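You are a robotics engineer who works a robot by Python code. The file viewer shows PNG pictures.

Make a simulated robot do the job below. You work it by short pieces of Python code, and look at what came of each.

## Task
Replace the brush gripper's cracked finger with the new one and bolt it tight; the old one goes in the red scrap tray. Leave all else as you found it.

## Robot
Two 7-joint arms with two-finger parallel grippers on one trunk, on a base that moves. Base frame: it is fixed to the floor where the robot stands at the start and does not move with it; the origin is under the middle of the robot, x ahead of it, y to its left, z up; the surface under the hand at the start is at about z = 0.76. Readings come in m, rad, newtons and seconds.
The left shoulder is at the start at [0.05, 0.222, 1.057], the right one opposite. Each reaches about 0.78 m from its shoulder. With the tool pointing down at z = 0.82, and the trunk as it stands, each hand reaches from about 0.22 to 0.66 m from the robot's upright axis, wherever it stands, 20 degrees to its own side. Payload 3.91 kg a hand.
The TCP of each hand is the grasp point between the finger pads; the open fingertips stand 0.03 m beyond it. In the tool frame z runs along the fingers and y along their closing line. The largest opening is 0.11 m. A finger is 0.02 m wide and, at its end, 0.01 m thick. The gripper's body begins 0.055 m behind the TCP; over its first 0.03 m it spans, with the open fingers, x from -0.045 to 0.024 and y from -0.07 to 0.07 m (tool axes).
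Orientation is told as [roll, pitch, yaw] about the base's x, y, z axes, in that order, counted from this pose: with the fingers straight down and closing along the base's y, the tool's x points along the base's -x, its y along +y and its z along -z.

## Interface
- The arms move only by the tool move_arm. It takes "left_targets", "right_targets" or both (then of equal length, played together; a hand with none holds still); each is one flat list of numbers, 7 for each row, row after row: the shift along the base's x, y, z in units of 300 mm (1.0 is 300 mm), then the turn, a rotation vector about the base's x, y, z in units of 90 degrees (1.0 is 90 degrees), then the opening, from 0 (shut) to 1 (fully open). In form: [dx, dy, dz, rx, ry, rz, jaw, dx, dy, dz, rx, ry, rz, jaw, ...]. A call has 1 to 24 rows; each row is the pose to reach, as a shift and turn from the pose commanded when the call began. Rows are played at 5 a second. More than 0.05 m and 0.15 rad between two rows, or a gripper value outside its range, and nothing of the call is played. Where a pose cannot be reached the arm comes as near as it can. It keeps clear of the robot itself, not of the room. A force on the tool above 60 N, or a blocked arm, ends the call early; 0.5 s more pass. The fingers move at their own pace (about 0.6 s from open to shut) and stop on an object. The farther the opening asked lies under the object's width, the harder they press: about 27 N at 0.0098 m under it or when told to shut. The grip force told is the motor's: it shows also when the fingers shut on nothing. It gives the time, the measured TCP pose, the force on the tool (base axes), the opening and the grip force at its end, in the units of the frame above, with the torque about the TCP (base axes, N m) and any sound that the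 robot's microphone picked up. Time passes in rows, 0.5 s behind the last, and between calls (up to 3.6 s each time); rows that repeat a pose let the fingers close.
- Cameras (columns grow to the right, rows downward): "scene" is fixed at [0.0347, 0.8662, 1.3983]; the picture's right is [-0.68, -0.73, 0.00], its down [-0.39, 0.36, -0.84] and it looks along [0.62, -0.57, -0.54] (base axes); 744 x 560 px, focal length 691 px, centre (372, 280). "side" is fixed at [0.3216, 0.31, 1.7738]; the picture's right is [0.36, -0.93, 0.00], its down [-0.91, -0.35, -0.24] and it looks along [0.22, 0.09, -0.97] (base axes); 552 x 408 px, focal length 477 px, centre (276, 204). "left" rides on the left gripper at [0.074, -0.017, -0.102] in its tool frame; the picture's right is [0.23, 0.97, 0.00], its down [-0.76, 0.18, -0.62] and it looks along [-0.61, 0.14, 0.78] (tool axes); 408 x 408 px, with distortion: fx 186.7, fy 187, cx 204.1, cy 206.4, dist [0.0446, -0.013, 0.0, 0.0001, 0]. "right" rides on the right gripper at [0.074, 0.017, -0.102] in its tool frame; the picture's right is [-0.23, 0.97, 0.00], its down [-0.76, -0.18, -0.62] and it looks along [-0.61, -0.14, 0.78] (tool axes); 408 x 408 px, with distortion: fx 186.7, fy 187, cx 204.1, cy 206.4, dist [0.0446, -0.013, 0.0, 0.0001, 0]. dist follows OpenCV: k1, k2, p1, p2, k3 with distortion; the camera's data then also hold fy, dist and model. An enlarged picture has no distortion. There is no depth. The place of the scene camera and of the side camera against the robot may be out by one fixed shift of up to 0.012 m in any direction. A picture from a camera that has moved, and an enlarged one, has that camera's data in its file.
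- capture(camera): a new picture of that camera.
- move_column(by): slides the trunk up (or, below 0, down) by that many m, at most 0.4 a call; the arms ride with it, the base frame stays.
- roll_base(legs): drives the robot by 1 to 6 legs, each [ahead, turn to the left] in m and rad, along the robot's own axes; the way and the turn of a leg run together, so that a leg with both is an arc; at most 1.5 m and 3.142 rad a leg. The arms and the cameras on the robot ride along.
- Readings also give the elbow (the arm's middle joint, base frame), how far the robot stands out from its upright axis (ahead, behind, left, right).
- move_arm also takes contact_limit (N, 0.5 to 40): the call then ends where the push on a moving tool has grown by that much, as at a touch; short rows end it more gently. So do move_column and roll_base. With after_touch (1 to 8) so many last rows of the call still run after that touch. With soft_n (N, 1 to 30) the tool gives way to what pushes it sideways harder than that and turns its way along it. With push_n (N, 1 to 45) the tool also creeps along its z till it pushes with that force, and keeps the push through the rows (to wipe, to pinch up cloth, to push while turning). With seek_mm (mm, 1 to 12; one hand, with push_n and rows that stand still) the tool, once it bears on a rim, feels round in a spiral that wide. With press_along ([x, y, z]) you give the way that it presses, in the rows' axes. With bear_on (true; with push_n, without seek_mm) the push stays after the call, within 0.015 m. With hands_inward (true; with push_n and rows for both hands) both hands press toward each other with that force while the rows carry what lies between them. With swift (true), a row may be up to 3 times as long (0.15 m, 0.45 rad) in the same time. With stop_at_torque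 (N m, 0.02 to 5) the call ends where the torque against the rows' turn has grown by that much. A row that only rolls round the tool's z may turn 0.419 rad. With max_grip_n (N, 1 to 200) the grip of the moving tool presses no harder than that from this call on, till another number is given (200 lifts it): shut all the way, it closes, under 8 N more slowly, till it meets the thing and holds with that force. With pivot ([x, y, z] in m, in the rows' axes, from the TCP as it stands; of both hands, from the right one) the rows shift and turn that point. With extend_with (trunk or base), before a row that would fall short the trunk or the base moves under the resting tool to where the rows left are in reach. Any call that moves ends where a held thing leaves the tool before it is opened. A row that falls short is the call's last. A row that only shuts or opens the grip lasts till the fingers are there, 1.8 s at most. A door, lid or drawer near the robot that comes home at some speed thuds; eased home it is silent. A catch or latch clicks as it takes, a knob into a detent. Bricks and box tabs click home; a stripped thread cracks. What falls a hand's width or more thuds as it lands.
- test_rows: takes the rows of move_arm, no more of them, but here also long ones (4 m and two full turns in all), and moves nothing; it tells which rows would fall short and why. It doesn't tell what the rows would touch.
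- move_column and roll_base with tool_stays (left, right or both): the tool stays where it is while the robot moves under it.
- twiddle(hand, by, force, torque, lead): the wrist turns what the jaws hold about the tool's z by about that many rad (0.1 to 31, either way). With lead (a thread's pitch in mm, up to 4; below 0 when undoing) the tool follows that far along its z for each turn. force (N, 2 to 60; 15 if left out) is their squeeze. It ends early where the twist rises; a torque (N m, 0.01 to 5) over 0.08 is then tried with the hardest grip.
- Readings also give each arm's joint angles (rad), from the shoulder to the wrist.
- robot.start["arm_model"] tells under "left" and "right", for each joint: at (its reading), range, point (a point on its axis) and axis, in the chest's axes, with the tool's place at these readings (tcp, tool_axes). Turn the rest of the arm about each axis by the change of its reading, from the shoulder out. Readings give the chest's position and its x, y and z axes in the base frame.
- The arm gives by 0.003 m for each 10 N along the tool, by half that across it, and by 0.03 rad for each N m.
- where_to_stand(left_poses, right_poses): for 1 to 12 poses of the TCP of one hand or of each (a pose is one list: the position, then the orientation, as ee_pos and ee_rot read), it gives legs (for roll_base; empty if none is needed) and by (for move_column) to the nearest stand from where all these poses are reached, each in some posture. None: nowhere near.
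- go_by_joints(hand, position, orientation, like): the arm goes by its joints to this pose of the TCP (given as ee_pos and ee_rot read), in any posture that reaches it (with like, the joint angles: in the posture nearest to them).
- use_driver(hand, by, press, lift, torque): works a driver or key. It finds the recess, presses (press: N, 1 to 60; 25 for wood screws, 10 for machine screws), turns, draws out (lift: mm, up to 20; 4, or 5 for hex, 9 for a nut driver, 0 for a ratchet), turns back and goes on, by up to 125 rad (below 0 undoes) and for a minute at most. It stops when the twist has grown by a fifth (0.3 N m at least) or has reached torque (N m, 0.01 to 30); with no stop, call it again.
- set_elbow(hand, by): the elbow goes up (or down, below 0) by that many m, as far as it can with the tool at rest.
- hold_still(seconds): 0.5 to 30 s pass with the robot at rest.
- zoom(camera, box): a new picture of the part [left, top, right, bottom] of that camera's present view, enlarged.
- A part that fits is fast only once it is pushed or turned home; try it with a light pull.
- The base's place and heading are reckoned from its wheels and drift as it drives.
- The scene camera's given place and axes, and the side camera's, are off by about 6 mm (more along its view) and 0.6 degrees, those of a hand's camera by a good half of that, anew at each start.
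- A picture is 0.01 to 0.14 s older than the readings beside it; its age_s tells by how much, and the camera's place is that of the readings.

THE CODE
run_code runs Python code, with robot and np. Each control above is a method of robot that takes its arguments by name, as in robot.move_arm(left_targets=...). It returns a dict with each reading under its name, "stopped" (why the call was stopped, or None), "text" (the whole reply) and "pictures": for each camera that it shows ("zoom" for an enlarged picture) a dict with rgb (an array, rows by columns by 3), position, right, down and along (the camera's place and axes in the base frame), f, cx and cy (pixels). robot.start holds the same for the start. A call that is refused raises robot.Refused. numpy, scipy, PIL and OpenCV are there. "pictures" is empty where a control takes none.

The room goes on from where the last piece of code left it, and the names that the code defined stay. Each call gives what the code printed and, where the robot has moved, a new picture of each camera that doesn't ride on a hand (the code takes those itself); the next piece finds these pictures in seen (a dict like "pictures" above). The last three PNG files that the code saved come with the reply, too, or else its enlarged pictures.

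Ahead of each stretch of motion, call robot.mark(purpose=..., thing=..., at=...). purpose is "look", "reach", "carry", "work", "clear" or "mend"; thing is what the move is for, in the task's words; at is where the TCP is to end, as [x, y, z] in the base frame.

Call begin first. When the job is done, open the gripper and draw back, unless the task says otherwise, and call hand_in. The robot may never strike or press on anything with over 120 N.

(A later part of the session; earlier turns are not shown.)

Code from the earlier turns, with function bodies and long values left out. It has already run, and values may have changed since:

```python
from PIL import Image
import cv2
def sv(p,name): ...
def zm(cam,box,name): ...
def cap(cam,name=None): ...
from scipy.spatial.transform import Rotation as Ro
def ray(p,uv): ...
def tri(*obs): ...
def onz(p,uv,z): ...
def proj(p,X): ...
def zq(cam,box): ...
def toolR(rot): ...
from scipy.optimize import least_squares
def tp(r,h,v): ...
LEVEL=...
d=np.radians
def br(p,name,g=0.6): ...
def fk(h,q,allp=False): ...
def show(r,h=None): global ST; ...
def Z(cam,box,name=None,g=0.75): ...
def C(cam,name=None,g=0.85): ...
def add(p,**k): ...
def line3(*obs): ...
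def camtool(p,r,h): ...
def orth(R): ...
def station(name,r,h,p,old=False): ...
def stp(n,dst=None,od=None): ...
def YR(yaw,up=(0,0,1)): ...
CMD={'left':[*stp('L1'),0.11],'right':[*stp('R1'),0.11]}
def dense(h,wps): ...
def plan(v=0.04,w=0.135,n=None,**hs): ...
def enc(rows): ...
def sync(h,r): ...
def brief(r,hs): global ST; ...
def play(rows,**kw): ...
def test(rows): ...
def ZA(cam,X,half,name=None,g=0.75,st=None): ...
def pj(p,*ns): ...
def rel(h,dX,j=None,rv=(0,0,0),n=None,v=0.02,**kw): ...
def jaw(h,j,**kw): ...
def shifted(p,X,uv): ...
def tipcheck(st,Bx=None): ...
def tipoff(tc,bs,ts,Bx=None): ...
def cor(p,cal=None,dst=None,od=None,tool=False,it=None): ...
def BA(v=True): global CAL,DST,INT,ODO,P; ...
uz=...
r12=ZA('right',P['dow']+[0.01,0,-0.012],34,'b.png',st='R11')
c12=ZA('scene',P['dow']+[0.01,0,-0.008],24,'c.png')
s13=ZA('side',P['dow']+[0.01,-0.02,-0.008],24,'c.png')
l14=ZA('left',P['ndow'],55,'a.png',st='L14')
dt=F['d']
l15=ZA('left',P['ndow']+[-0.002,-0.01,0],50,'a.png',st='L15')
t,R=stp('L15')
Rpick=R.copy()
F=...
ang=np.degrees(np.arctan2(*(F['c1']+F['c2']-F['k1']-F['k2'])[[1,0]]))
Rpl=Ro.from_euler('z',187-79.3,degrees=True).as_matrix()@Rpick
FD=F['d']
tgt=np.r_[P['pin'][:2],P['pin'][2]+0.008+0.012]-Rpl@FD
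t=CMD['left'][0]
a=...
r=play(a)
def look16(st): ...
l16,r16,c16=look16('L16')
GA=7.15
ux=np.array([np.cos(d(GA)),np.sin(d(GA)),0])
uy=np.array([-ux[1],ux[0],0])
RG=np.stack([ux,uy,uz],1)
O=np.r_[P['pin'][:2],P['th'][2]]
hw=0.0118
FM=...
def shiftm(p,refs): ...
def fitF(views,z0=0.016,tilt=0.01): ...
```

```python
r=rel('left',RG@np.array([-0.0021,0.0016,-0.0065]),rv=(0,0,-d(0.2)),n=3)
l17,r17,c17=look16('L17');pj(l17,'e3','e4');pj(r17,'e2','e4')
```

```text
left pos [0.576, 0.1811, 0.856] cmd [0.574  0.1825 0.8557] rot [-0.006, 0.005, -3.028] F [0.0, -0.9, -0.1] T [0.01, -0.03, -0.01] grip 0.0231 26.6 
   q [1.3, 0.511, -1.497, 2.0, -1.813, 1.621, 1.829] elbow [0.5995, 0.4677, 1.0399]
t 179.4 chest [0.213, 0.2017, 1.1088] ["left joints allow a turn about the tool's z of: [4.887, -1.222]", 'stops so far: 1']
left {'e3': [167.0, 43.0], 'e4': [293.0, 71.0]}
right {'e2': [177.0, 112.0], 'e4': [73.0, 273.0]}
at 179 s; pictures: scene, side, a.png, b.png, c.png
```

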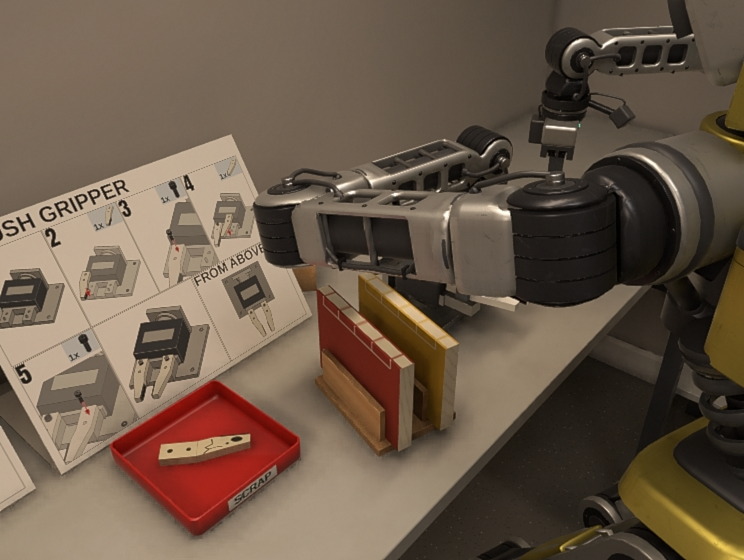

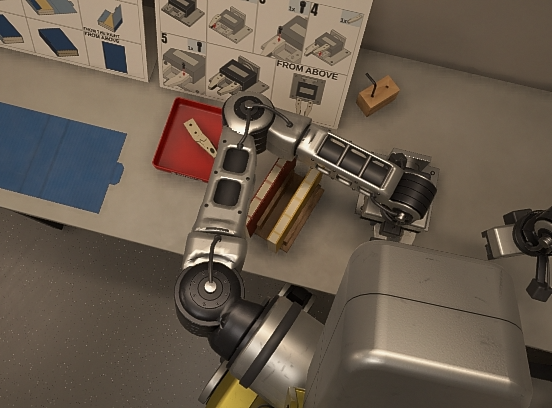

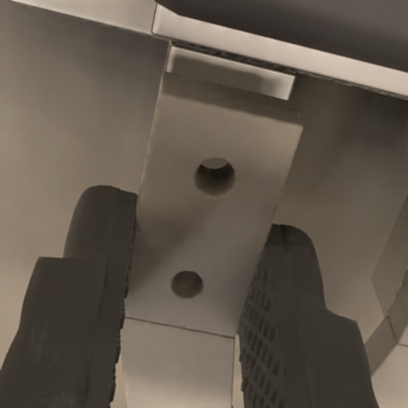

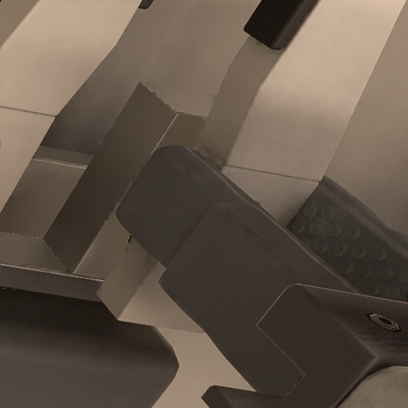

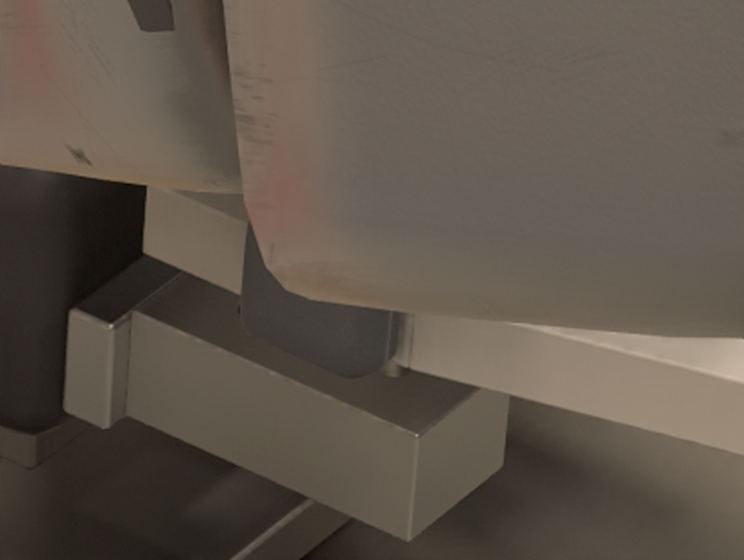

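```python
x=fitF([(shiftm(l17,dict(e3=(171,42),e4=(297,72))),dict(d=(186.5,284),b=(215,176),c1=(159,93),c2=(304,126),k2=(235,337))),
 (shiftm(r17,dict(e2=(177,113),e4=(72,273))),dict(k2=(225,166),k1=(321,182),c2=(117,319),c2b=(95,293))),
 (shiftm(c17,dict(e3=(132,311),e1=(417,435))),dict(c1b=(143,252),k1b=(411,369)))],0.01)
if np.hypot(x[0],x[1])<0.0015:
    c=-RG@np.r_[x[:2],0]
    LC=[CMD['left'][0].copy(),CMD['left'][1].copy()]
    a=np.array([[c[0],c[1],z,0,0,0,0] for z in(-0.001,-0.002,-0.004,-0.006,-0.008,-0.0095,-0.0105,-0.0115,-0.0125)])
    r=play({'left':a},contact_limit=4)
    l18,r18,c18=look16('L18')
```

```text
left shift [ 3.8381 -0.1127]
right shift [-0.1688  0.0485]
scene shift [-1.4532 -0.4607]
finger mm [ 0.142   0.6618 10.3192] deg [ 0.2423 -0.3746  0.2824] res [ 2.1  1.   1.   0.5  1.2 -1.   0.5 -1.4  1.9  1.8  1.3 -1.6  0.5 -1.7  2.4  1.   1.3 -0.7 -1.1  1.4 -2.2  0.   0.4 -0.7]
left pos [0.5773, 0.1812, 0.8468] cmd [0.5773 0.1812 0.8468] rot [-0.006, 0.003, -3.028] F [-1.1, -0.3, 0.3] T [-0.01, 0.02, 0.02] grip 0.0231 27.0 
   q [1.283, 0.511, -1.51, 1.99, -1.836, 1.604, 1.822] elbow [0.5983, 0.4662, 1.0361]
t 181.6 chest [0.2129, 0.2016, 1.1087] ["left joints allow a turn about the tool's z of: [4.887, -1.222]", 'stops so far: 1', "stopped in row 9 (left hand): the force on the tool changed by as much as was asked; the commanded pose now lies on the row's line, as far along as the tool got"]
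at 182 s; pictures: scene, side, a.png, b.png, c.png
```

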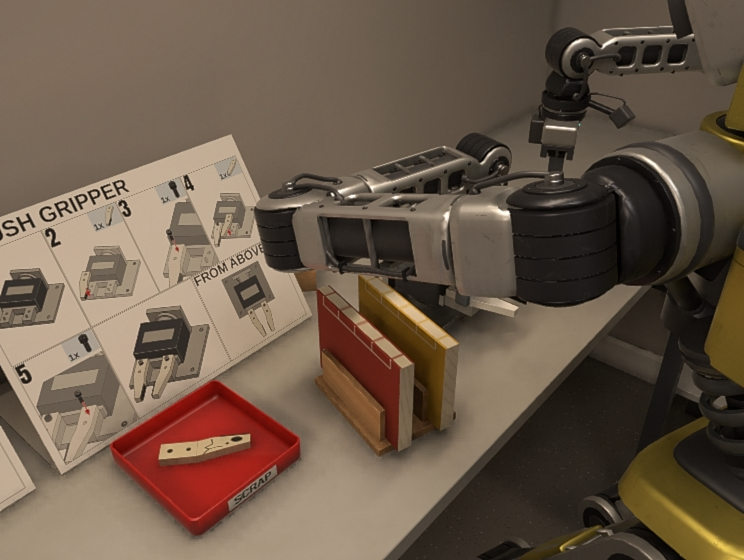

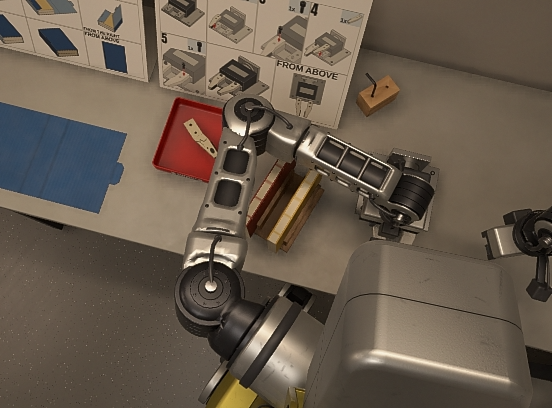

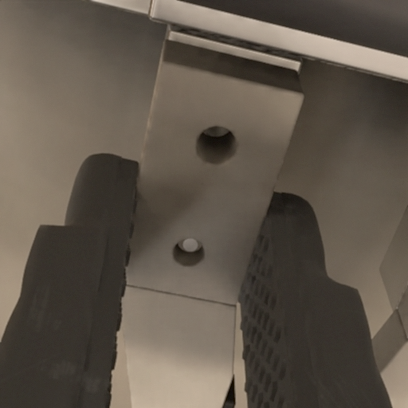

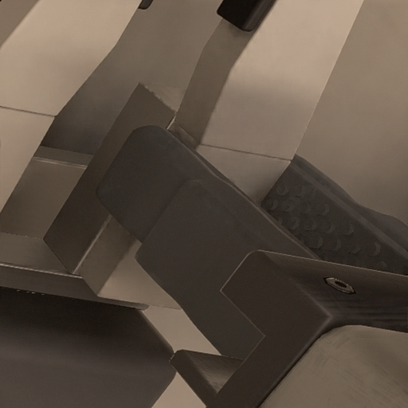

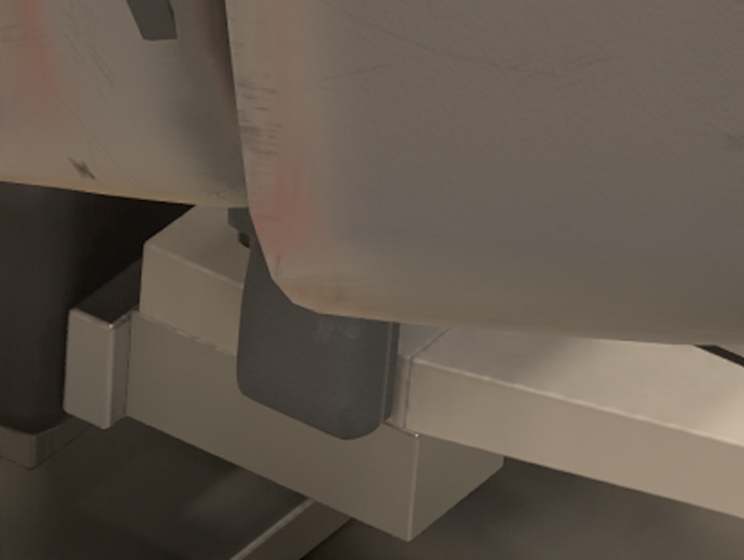

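```python
CMD['left'][0]=np.r_[(LC[0]+c)[:2],0.8465];CMD['left'][1]=LC[1]
robot.mark(purpose='clear',thing='new finger',at=[0.78,0.26,0.98])
r=jaw('left',0.036)
t=CMD['left'][0]
al=plan(n=13,left=[(t+[0,0,0.03],CMD['left'][1],0.036),((0.60,0.19,0.925),YR(180),0.034),((0.78,0.26,0.98),YR(125),0.03)])['left']
al=np.vstack([al,np.tile(al[-1],(3,1))])
ar=plan(n=10,right=[((0.592,0.16,0.925),YR(10),0),((0.594,0.1835,0.892),YR(7),0)])['right'];ar=np.vstack([np.zeros((6,7)),ar]);ar[:,6]=0
print(np.linalg.norm((CMD['left'][0]+al[:,:3]-CMD['right'][0]-ar[:,:3])[:,:2],axis=1))
a={'left':al,'right':ar};test(a)
l19,r19,c19=look16('L18')
```

```text
left pos [0.5773, 0.1812, 0.8468] cmd [0.574  0.1818 0.8465] rot [-0.006, 0.003, -3.028] F [1.0, -0.3, 0.1] T [-0.01, 0.0, 0.02] grip 0.0358 0.1 
   q [1.283, 0.511, -1.51, 1.99, -1.836, 1.604, 1.824] elbow [0.5983, 0.4662, 1.0361]
t 182.1 chest [0.213, 0.2017, 1.1088] ["left joints allow a turn about the tool's z of: [4.887, -1.222]", 'stops so far: 1']
[0.1919 0.1922 0.1969 0.2066 0.2188 0.2326 0.2381 0.2357 0.231  0.2287 0.229  0.2278 0.2208 0.2087 0.2033 0.2011]
{'left': 16, 'right': 16} every row is in reach
at 182 s; pictures: scene, side, a.png, b.png, c.png
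```

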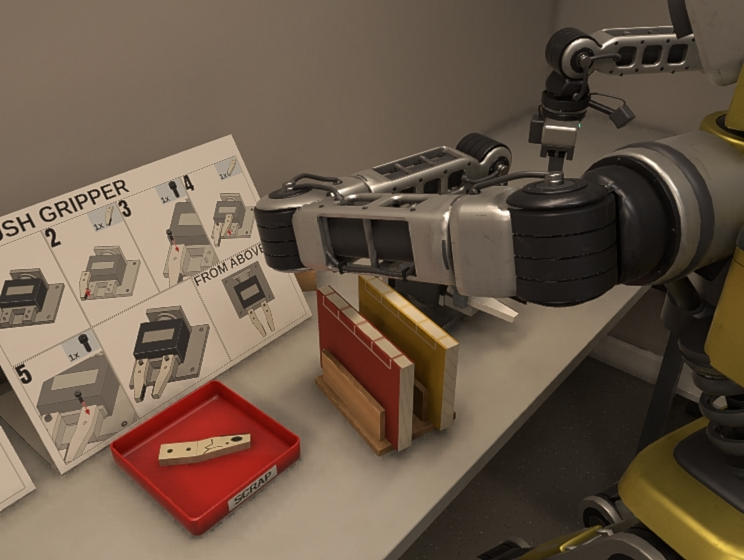

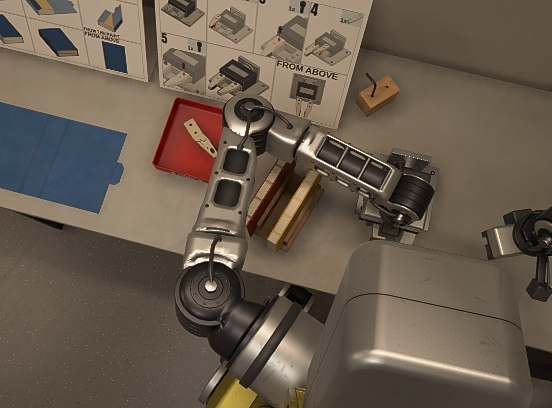

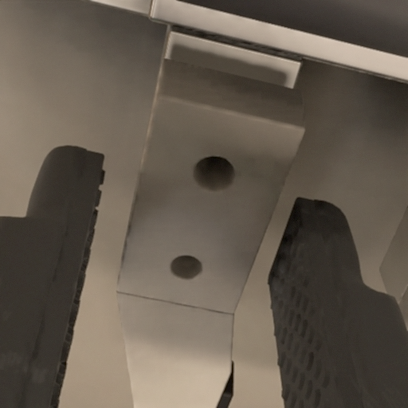

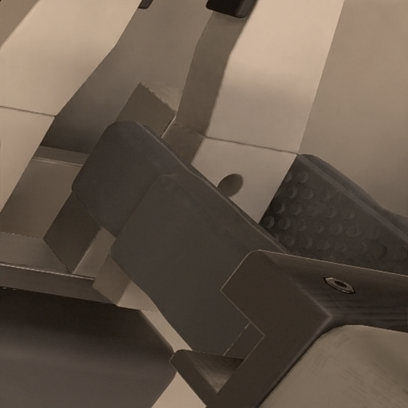

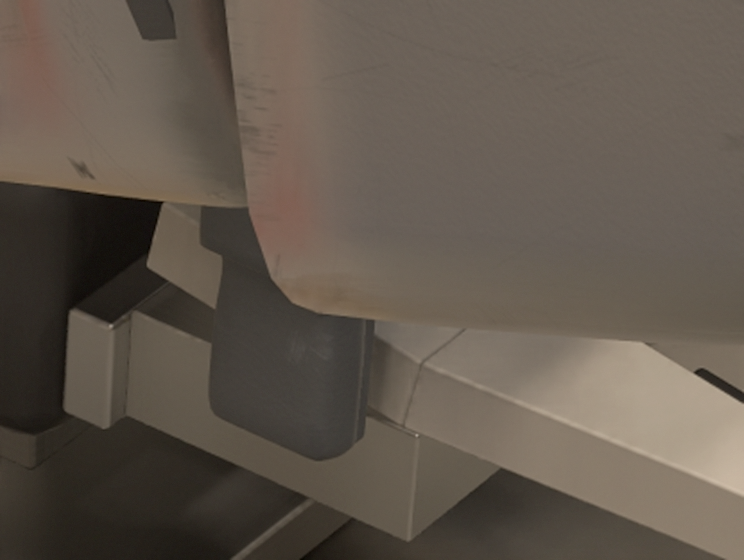

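```python
print(al[:3,:6])
robot.mark(purpose='carry',thing='finger bolt',at=[0.5967,0.1836,0.863])
r=play(a)
def look20(st):
    X=P['th']+[-0.004,0,0.02]
    l=ZA('left',X,24,'a.png',st='L20',g=0.55)
    r_=ZA('right',X,36,'b.png',st=st,g=0.55)
    c=ZA('scene',P['dow']+[0.012,0,0.003],22,'c.png',g=0.55);return l,r_,c
l20,r20,c20=look20('R20');pj(l20,'e1','e2','dow2','bolt2');pj(r20,'e3','e4')
```

```text
[[ 0.      0.      0.013   0.      0.      0.    ]
 [ 0.0012  0.0004  0.039  -0.0003  0.0001 -0.0054]
 [ 0.0157  0.0048  0.0677 -0.003   0.0013 -0.0697]]
left pos [0.7821, 0.2604, 0.9792] cmd [0.78 0.26 0.98] rot [-0.006, 0.001, 2.176] F [-0.2, 1.0, -0.7] T [0.0, -0.02, -0.01] grip 0.0302 0.1 
   q [1.564, 0.56, -1.349, 1.286, -1.644, 1.777, -0.005] elbow [0.6058, 0.4819, 1.1096]
right pos [0.5949, 0.1834, 0.8902] cmd [0.594  0.1835 0.892 ] rot [0.003, -0.001, 0.123] F [-0.1, 0.5, 0.1] T [-0.02, -0.01, 0.0] grip 0.0088 17.1 
   q [1.573, 0.035, -1.667, 1.58, -1.571, 1.471, -1.963] elbow [0.499, -0.0869, 1.1075]
t 185.8 chest [0.2129, 0.2016, 1.1088] ["left joints allow a turn about the tool's z of: [2.967, -2.967]", "right joints allow a turn about the tool's z of: [4.887, -0.873]", 'stops so far: 1']
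left {'e1': [179.0, 263.0], 'e2': [290.0, 191.0], 'dow2': [563.0, 21.0], 'bolt2': [531.0, -41.0]}
right {'e3': [287.0, 226.0], 'e4': [163.0, 253.0]}
at 186 s; pictures: scene, side, a.png, b.png, c.png
```

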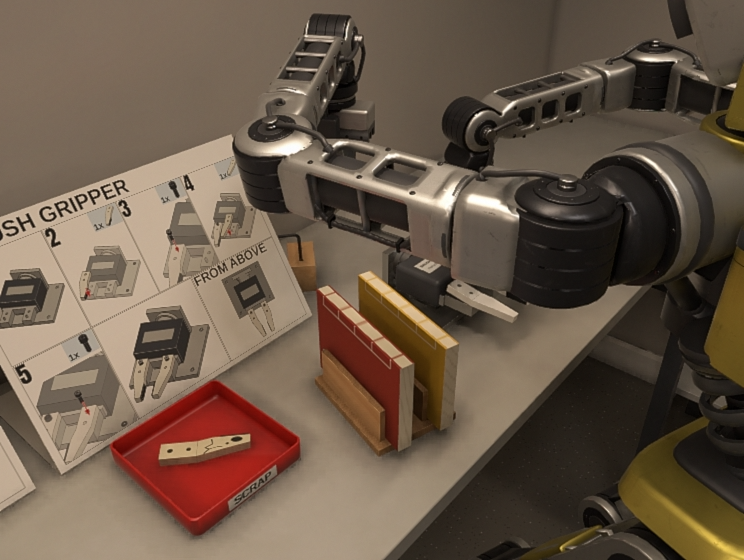

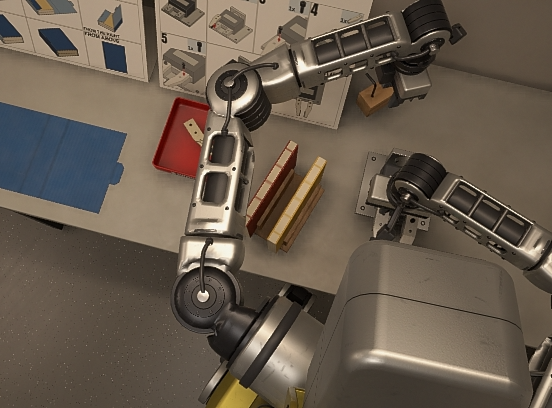

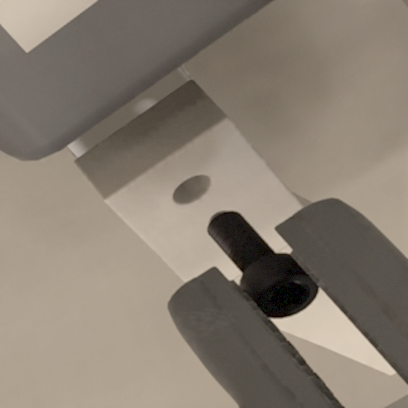

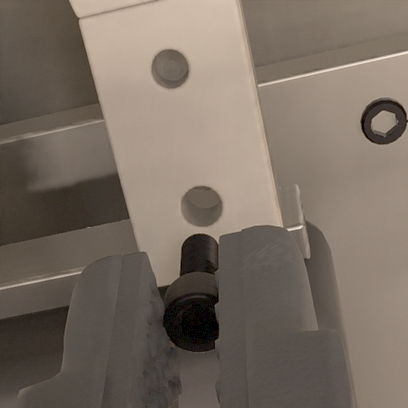

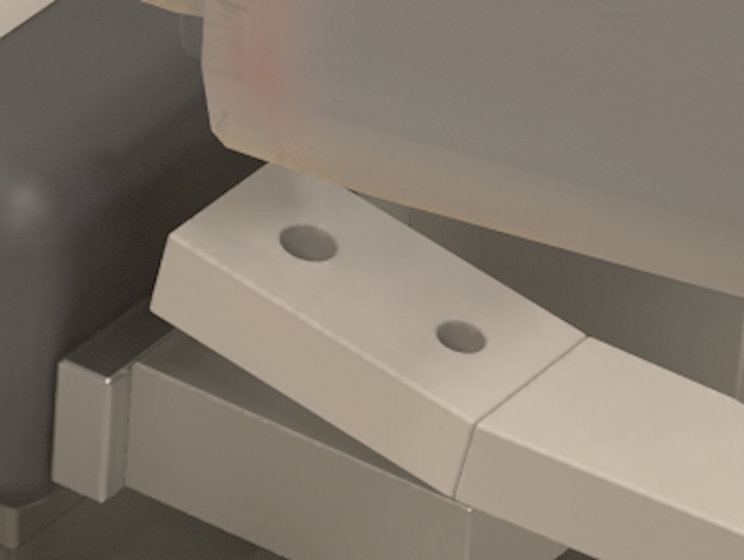

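```python
qc=shiftm(c20,dict(e3=(134,362),e1=(471,509)))
qr=shiftm(r20,dict(pla=(384.5,121)))
xf=fitF([(qc,dict(b=(308,243),d=(461.5,336.5),c1=(169,235),c1b=(150,308),k1=(476,426),k1b=(454,498),k2=(587,335))),(cor(r20),dict(d=(170.5,69),b=(202,206),k2=(79,18))),(cor(l20),dict(b=(192,189),c1=(105,201),c2=(228,117),c1b=(75,159),c2b=(193,79)))],0.002,tilt=1)
RF=RG@Ro.from_rotvec(xf[3:]).as_matrix();HT=O+RG@xf[:3]+RF@np.array(FM['b']);print('hole top',RG.T@(HT-P['th'])*1000)
X=HT+[0,0,0.016]
l21=ZA('left',X,11,st='L20');r21=ZA('right',X,17,st='R20')
def ov(p,q,tip,ax,name,L=0.016,g=0.45):
    im=(255*(np.asarray(p['rgb'])/255.)**g).astype(np.uint8);im=cv2.resize(im,None,fx=2,fy=2,interpolation=cv2.INTER_CUBIC)
    e1=np.cross(ax,[1,0,0]);e1/=np.linalg.norm(e1);e2=np.cross(ax,e1)
    for h,rad in((0,.003),(L,.005),(L+.006,.005),(L+.006,.0029)):
        for a_ in np.linspace(0,2*np.pi,30):
            u=2*proj(q,tip+ax*h+rad*(e1*np.cos(a_)+e2*np.sin(a_)));cv2.circle(im,(int(round(u[0])),int(round(u[1]))),1,(0,255,0),-1)
    Image.fromarray(im).save(name)
ql=shifted(l20,HT,(192,189));qr=shifted(r20,HT,(202,206))
def like(p,q0,p0):
    q=cor(p);c=cor(p0);s=p['f']/p0['f'];q['cx']+=(q0['cx']-c['cx'])*s;q['cy']+=(q0['cy']-c['cy'])*s;return q
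tipb,e=tri((ql,(224,224)),(qr,(199.5,250)));hd,e2=tri((ql,(288,296)),(qr,(194,326)))
ax=(hd-tipb)/np.linalg.norm(hd-tipb);print(RG.T@(tipb-HT)*1000,e,RG.T@(hd-tipb)*1000,e2)
t,R=stp('R20');print('tool',R.T@(tipb-t),R.T@(hd-t))
ov(l21,like(l21,ql,l20),hd-ax*0.022,ax,'a.png');ov(r21,like(r21,qr,r20),hd-ax*0.022,ax,'b.png')
```

```text
scene shift [ 0.0348 -0.6504]
right shift [-3.3465 -1.5853]
finger mm [ 0.6172 -0.0403  1.6357] deg [ -0.3211 -10.6486   0.3451] res [ 0.1 -1.3  0.4 -0.5  0.4 -0.2 -1.3  4.   0.6 -1.4 -0.7  3.8  1.1 -0.   1.4  0.8  2.9  1.7  1.1  2.4  3.2  0.1  2.6  0.3  2.6  0.8 -0.5  0.7 -0.3 -2.  -0.
 -0.2]
hole top [-1.93    0.1732 17.4937]
[ 1.1368 -0.4525 12.6437] [0.0002, 0.0002] [ 0.1502 -0.4949 21.435 ] [0.0005, 0.0005]
tool [-0.0008  0.0003  0.0462] [-0.001  -0.0002  0.0247]
at 186 s; pictures: a.png, b.png
```

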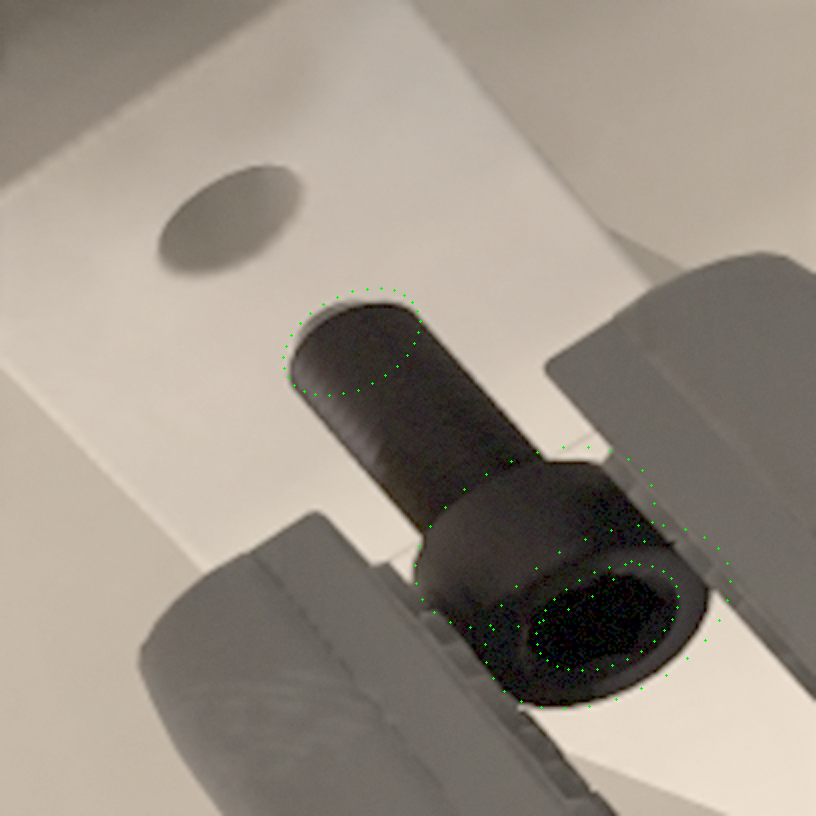

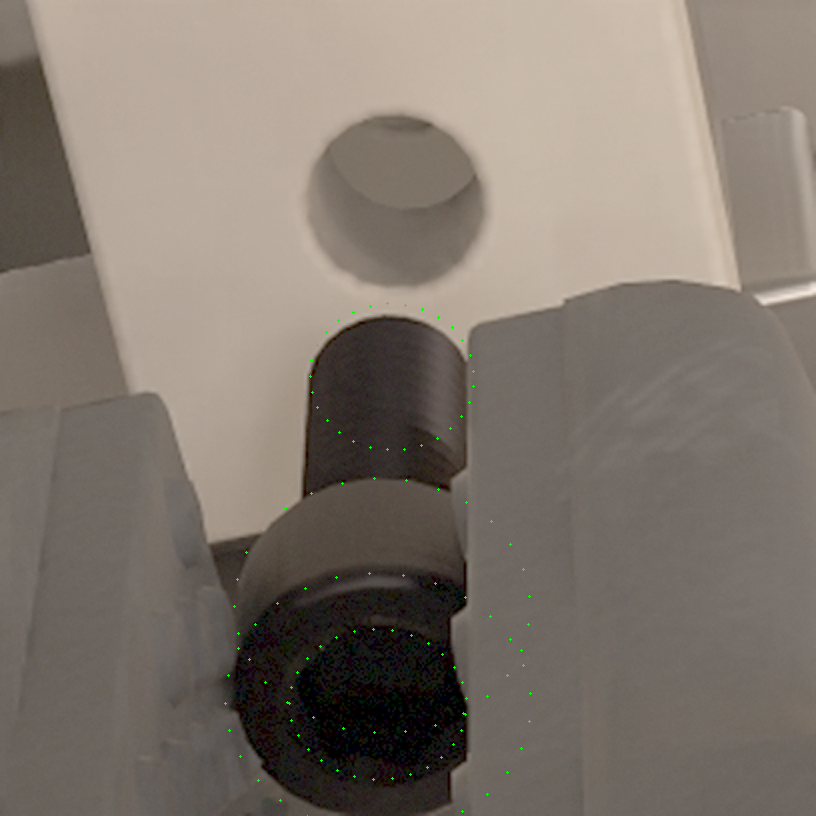

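```python
r=rel('right',RG@np.array([-0.0007,0.0005,-0.0100]),n=3)
def look22():
    X=HT+[0,0,0.006]
    l=ZA('left',X,14,'a.png',st='L20',g=0.5)
    r_=ZA('right',X,20,'b.png',g=0.5)
    c=ZA('scene',P['dow']+[0.015,0,0.003],16,'c.png',g=0.5);return l,r_,c
l22,r22,c22=look22()
```

```text
right pos [0.595, 0.1837, 0.8813] cmd [0.5932 0.1839 0.882 ] rot [0.003, 0.001, 0.123] F [-0.2, -0.5, -0.7] T [0.05, -0.02, -0.01] grip 0.0088 16.8 
   q [1.555, 0.033, -1.681, 1.578, -1.587, 1.457, -1.96] elbow [0.4987, -0.088, 1.1018]
t 186.6 chest [0.213, 0.2017, 1.1088] ["right joints allow a turn about the tool's z of: [4.887, -1.047]", 'stops so far: 1']
at 187 s; pictures: scene, side, a.png, b.png, c.png
```

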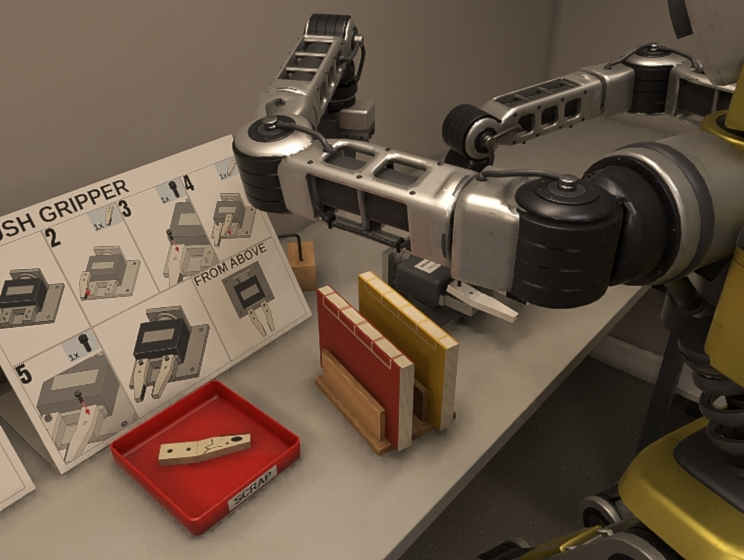

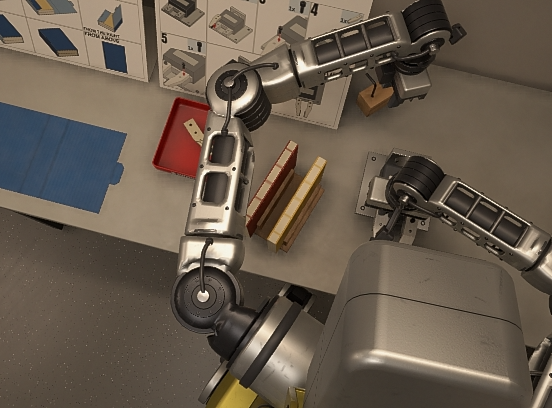

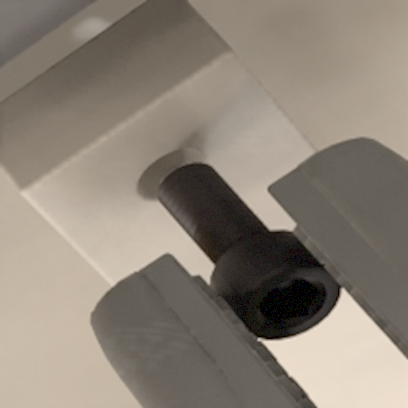

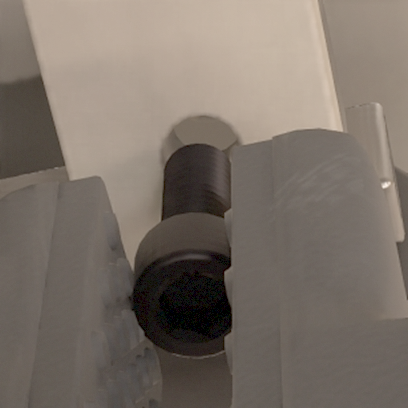

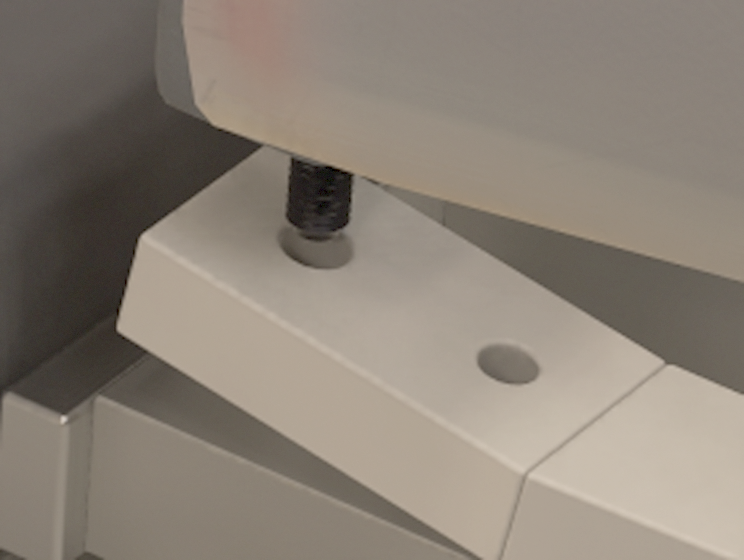

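```python
o=tipoff((l22,r22,c22),[(173,173.5),(203,155),(316,245)],[(188,184),(197,174),(318,218)],HT)
og=RG.T@(HT+o-P['th']);print('ring rel tapped hole',og*1000)
if np.hypot(*o[:2])<0.0012:
    RC=[CMD['right'][0].copy(),CMD['right'][1].copy()]
    path=[(-1.5,0.1,19.5),(-1.5,0.1,17.5),(-1.4,0.1,15),(-1.0,0,12),(-0.5,0,9),(-0.1,0,6),(0,0,4),(0,0,2.5),(0,0,1.2),(0,0,0),(0,0,-1.0),(0,0,-2)]
    a=np.array([np.r_[RG@(np.array(p_)/1000-og),0,0,0,0] for p_ in path])
    r=play({'right':a},contact_limit=3)
    l23,r23,c23=look22()
```

```text
tip-bolt [ 0.0003 -0.0005  0.0027] [0.0001, 0.0001, 0.0001]
ring rel tapped hole [-1.6776 -0.3123 20.1955]
right pos [0.5951, 0.183, 0.862] cmd [0.5951 0.183  0.862 ] rot [0.003, -0.001, 0.123] F [0.0, -0.2, 0.3] T [-0.03, -0.02, 0.04] grip 0.0087 16.6 
   q [1.525, 0.028, -1.709, 1.564, -1.616, 1.428, -1.965] elbow [0.5001, -0.0862, 1.0938]
t 189.2 chest [0.213, 0.2017, 1.1088] ["right joints allow a turn about the tool's z of: [5.061, -0.873]", 'stops so far: 1', "stopped in row 10 (right hand): the force on the tool changed by as much as was asked; the commanded pose now lies on the row's line, as far along as the tool got"]
at 189 s; pictures: scene, side, a.png, b.png, c.png
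```

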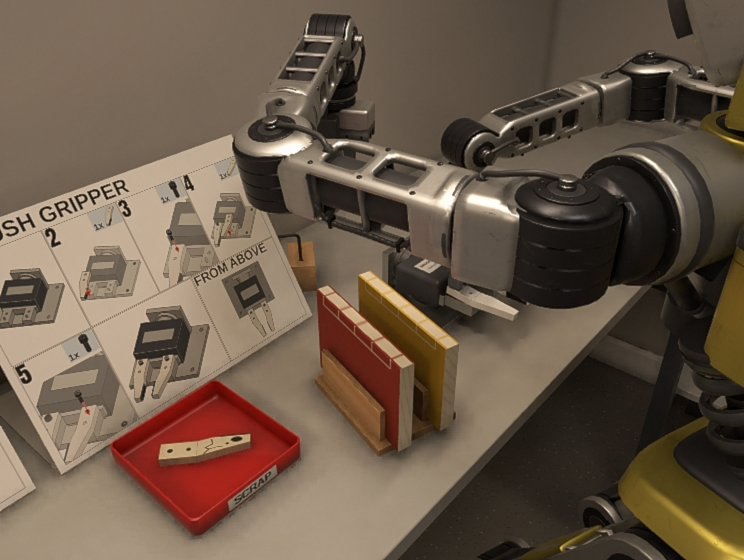

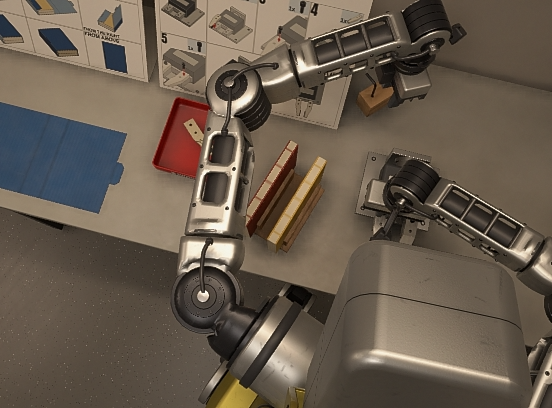

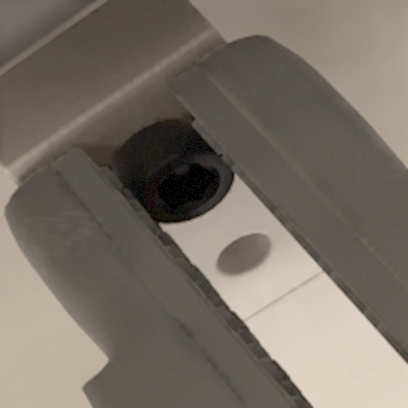

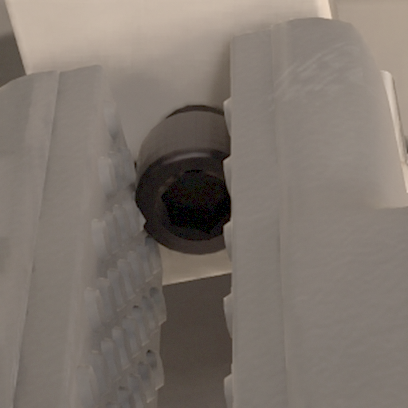

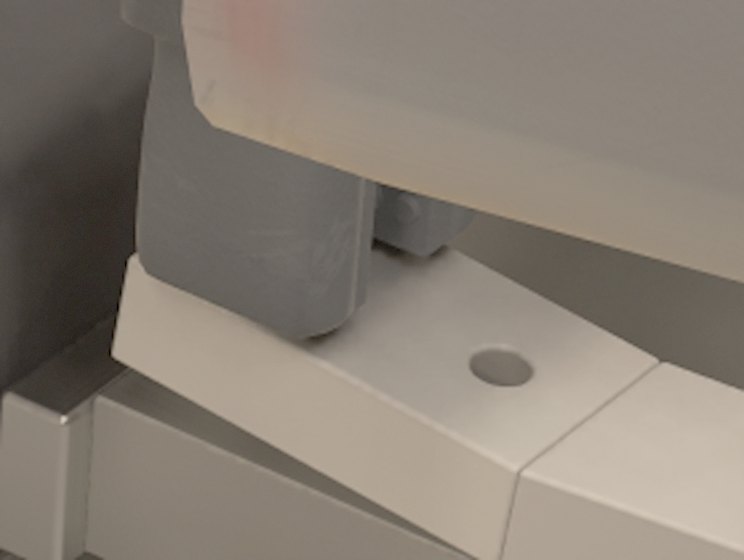

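```python
qL=shifted(l22,HT,(173,173.5))
def headL(uv,p=None):
    q=qL if p is None else like(p,qL,l22)
    for z in(0.0175,0.019,0.021,0.022,0.023):print(z,RG.T@(onz(q,uv,P['th'][2]+z)-P['th'])*1000)
headL((188,186),l23)
qc=shiftm(c23,dict(e3=(97,397)))
xf=fitF([(qc,dict(d=(501,365),c1=(130,258),c1b=(112,355),k1=(518,471),k2=(661,361))),(like(l23,qL,l22),dict(d=(245,253.5),c1=(8,168),c2=(215,33),k2=(324,272)))],0.001,tilt=1)
RF=RG@Ro.from_rotvec(xf[3:]).as_matrix()
print('hole top',RG.T@(O+RG@xf[:3]+RF@np.array(FM['b'])-P['th'])*1000,'bottom',RG.T@(O+RG@xf[:3]+RF@np.array([0.022,0,0])-P['th'])*1000)
# hand motion from fingertip corner seen in left cam and scene
for p,uv in((l22,(170,253)),(l23,(78,146))):print(uv,[proj(like(p,qL,l22),tp(ST,'right',(-.01,.0044,.03)))])
print(proj(qc,tp(ST,'right',(.01,.0044,.03))),proj(qc,tp(ST,'right',(.01,-.0044,.03))))
```

```text
0.0175 [-4.6399 -0.0784 17.5   ]
0.019 [-3.155  -0.1057 19.    ]
0.021 [-1.1752 -0.1421 21.    ]
0.022 [-0.1853 -0.1603 22.    ]
0.023 [ 0.8046 -0.1785 23.    ]
scene shift [-0.2783 -0.7757]
finger mm [-0.5708  3.1285  1.6487] deg [ 3.3205 -4.5101 -4.1145] res [ -7.5   8.   -0.7  -4.1  -2.2   5.1 -16.3  -2.7  -4.   15.9 -10.5  20.2   0.1   3.7   2.4  -2.   45.7 -14.3   0.1  -0.1]
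hole top [-1.6131  0.8527 15.2732] bottom [-0.6459  1.5126  3.3305]
(170, 253) [array([ 89.3274, 143.0166])]
(78, 146) [array([ 89.3274, 143.0166])]
[378.1439 298.9296] [431.5522 258.9846]
at 189 s; pictures: none, as the robot has not moved
```

```python
robot.mark(purpose='work',thing='finger bolt',at=[0.5967,0.1836,0.858])
angs=[0.05,0.2,0.45,0.75,1.05,1.35,1.65,1.95,2.25,2.55,2.85,3.05,3.13]
r=play({'right':np.array([[0,0,0,0,0,-a_,0] for a_ in angs])},push_n=4)
l24,r24,c24=look22()
```

```text
right pos [0.5968, 0.184, 0.8629] cmd [0.5968 0.184  0.8629] rot [0.0, 0.007, -3.003] F [4.1, 1.9, 3.0] T [-0.01, -0.13, 0.03] grip 0.0088 16.8 
   q [1.464, 0.031, -1.646, 1.559, -1.684, 1.489, 1.155] elbow [0.4936, -0.0865, 1.076]
t 192.1 chest [0.2131, 0.2018, 1.1088] ["right joints allow a turn about the tool's z of: [2.094, -4.014]", 'stops so far: 1']
at 192 s; pictures: scene, side, a.png, b.png, c.png
```

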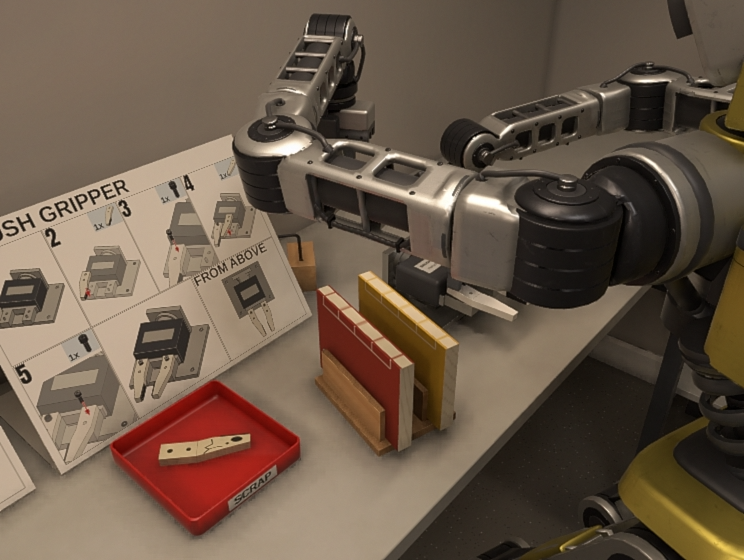

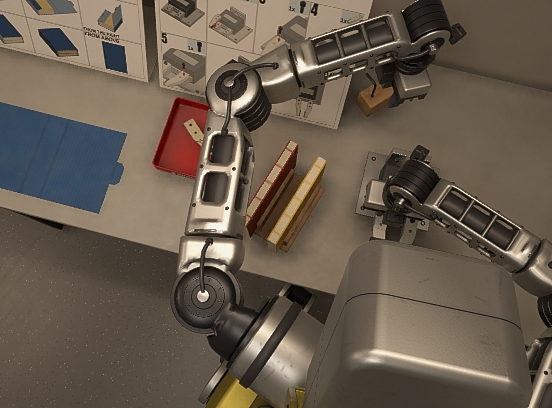

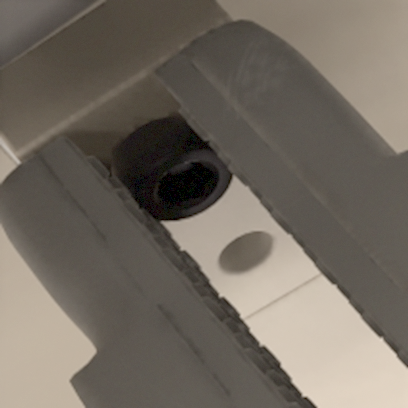

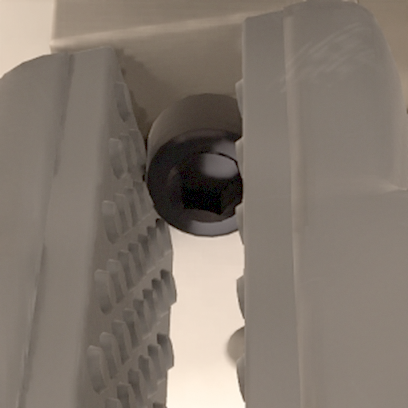

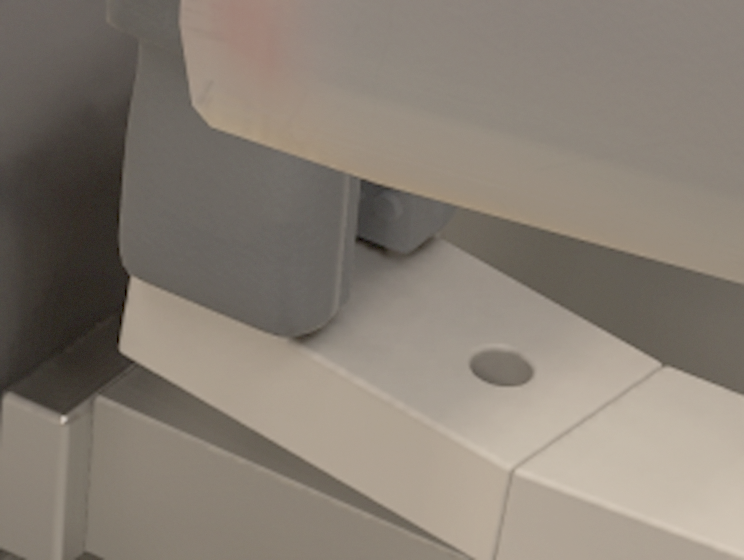

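```python
r=play({'right':np.array([[0.001,0.0002,0.0003,0,0,0,0]])})
r=robot.twiddle(hand='right',by=28,force=15,lead=1.0);sync('right',r);CMD['right'][2]=r['right_grip_width'];brief(r,['right'])
l25,r25,c25=look22()
```

```text
right pos [0.5968, 0.1841, 0.8629] cmd [0.5978 0.1842 0.8632] rot [0.001, 0.006, -3.008] F [1.0, -1.3, 4.6] T [-0.04, 0.02, 0.02] grip 0.0088 16.8 
   q [1.464, 0.028, -1.646, 1.553, -1.682, 1.492, 1.157] elbow [0.4999, -0.083, 1.0773]
t 192.9 chest [0.2128, 0.2015, 1.1088] ["right joints allow a turn about the tool's z of: [2.094, -4.014]", 'stops so far: 1']
right pos [0.597, 0.1839, 0.8577] cmd [0.597  0.1839 0.8577] rot [0.001, 0.007, -2.739] F [0.1, 0.7, 0.9] T [0.0, -0.02, 0.01] grip 0.0157 0.2 
   q [1.456, 0.031, -1.651, 1.555, -1.691, 1.482, 0.888] elbow [0.4966, -0.0869, 1.0747]
t 250.8 chest [0.213, 0.2017, 1.1088] ['stops so far: 1', 'fingers rolled: 27.995', 'strokes: 11']
at 251 s; pictures: scene, side, a.png, b.png, c.png
```

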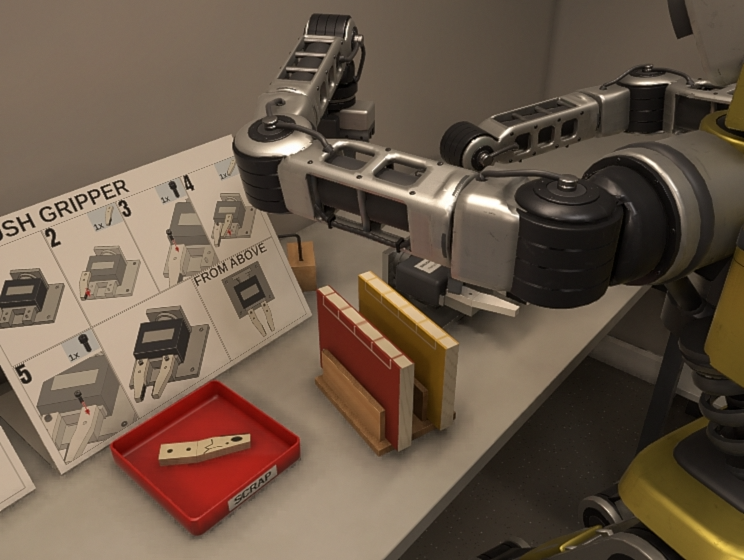

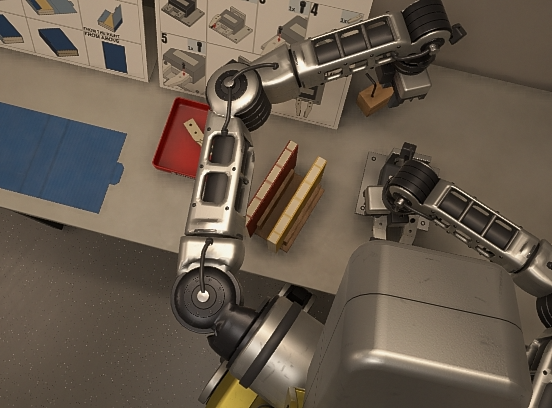

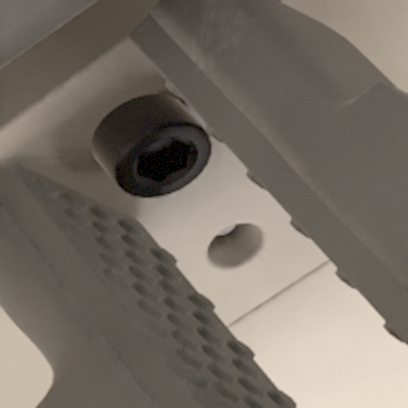

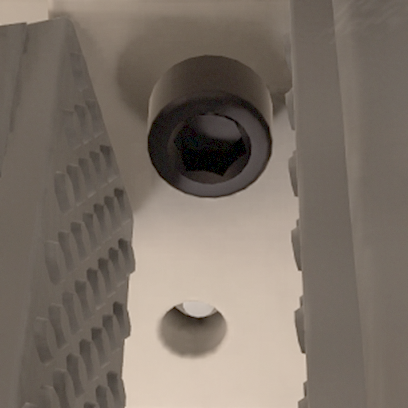

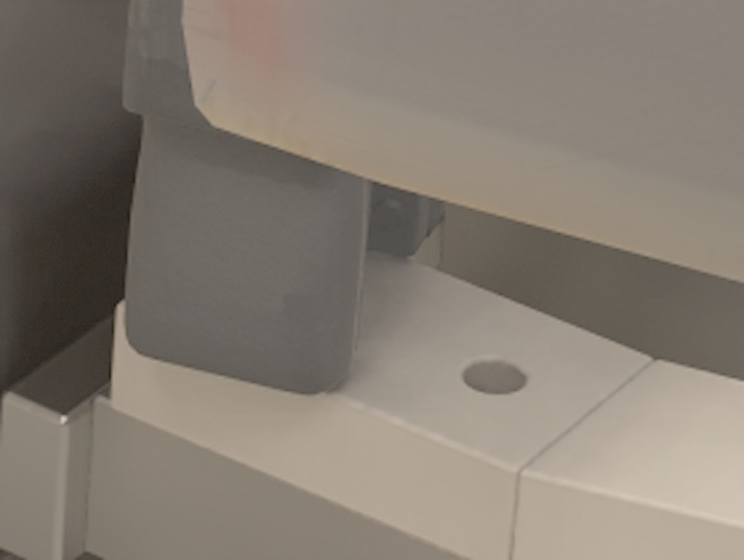

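```python
headL((163,159),l25)
r=robot.twiddle(hand='right',by=4,force=15,lead=1.0);sync('right',r);CMD['right'][2]=r['right_grip_width'];brief(r,['right'])
l26,r26,c26=look22()
```

```text
0.0175 [ 0.6141 -0.0573 17.5   ]
0.019 [ 2.0672 -0.0847 19.    ]
0.021 [ 4.0047 -0.1213 21.    ]
0.022 [ 4.9734 -0.1396 22.    ]
0.023 [ 5.9422 -0.1578 23.    ]
right pos [0.5962, 0.185, 0.8564] cmd [0.5962 0.185  0.8564] rot [0.0, 0.011, 2.707] F [-0.3, 0.8, -0.1] T [0.0, 0.0, 0.01] grip 0.0162 0.2 
   q [1.429, 0.026, -1.623, 1.553, -1.721, 1.513, 1.724] elbow [0.4985, -0.0856, 1.0666]
t 261.1 chest [0.213, 0.2016, 1.1088] ['stops so far: 1', 'fingers rolled: 3.997', 'strokes: 3']
at 261 s; pictures: scene, side, a.png, b.png, c.png
```

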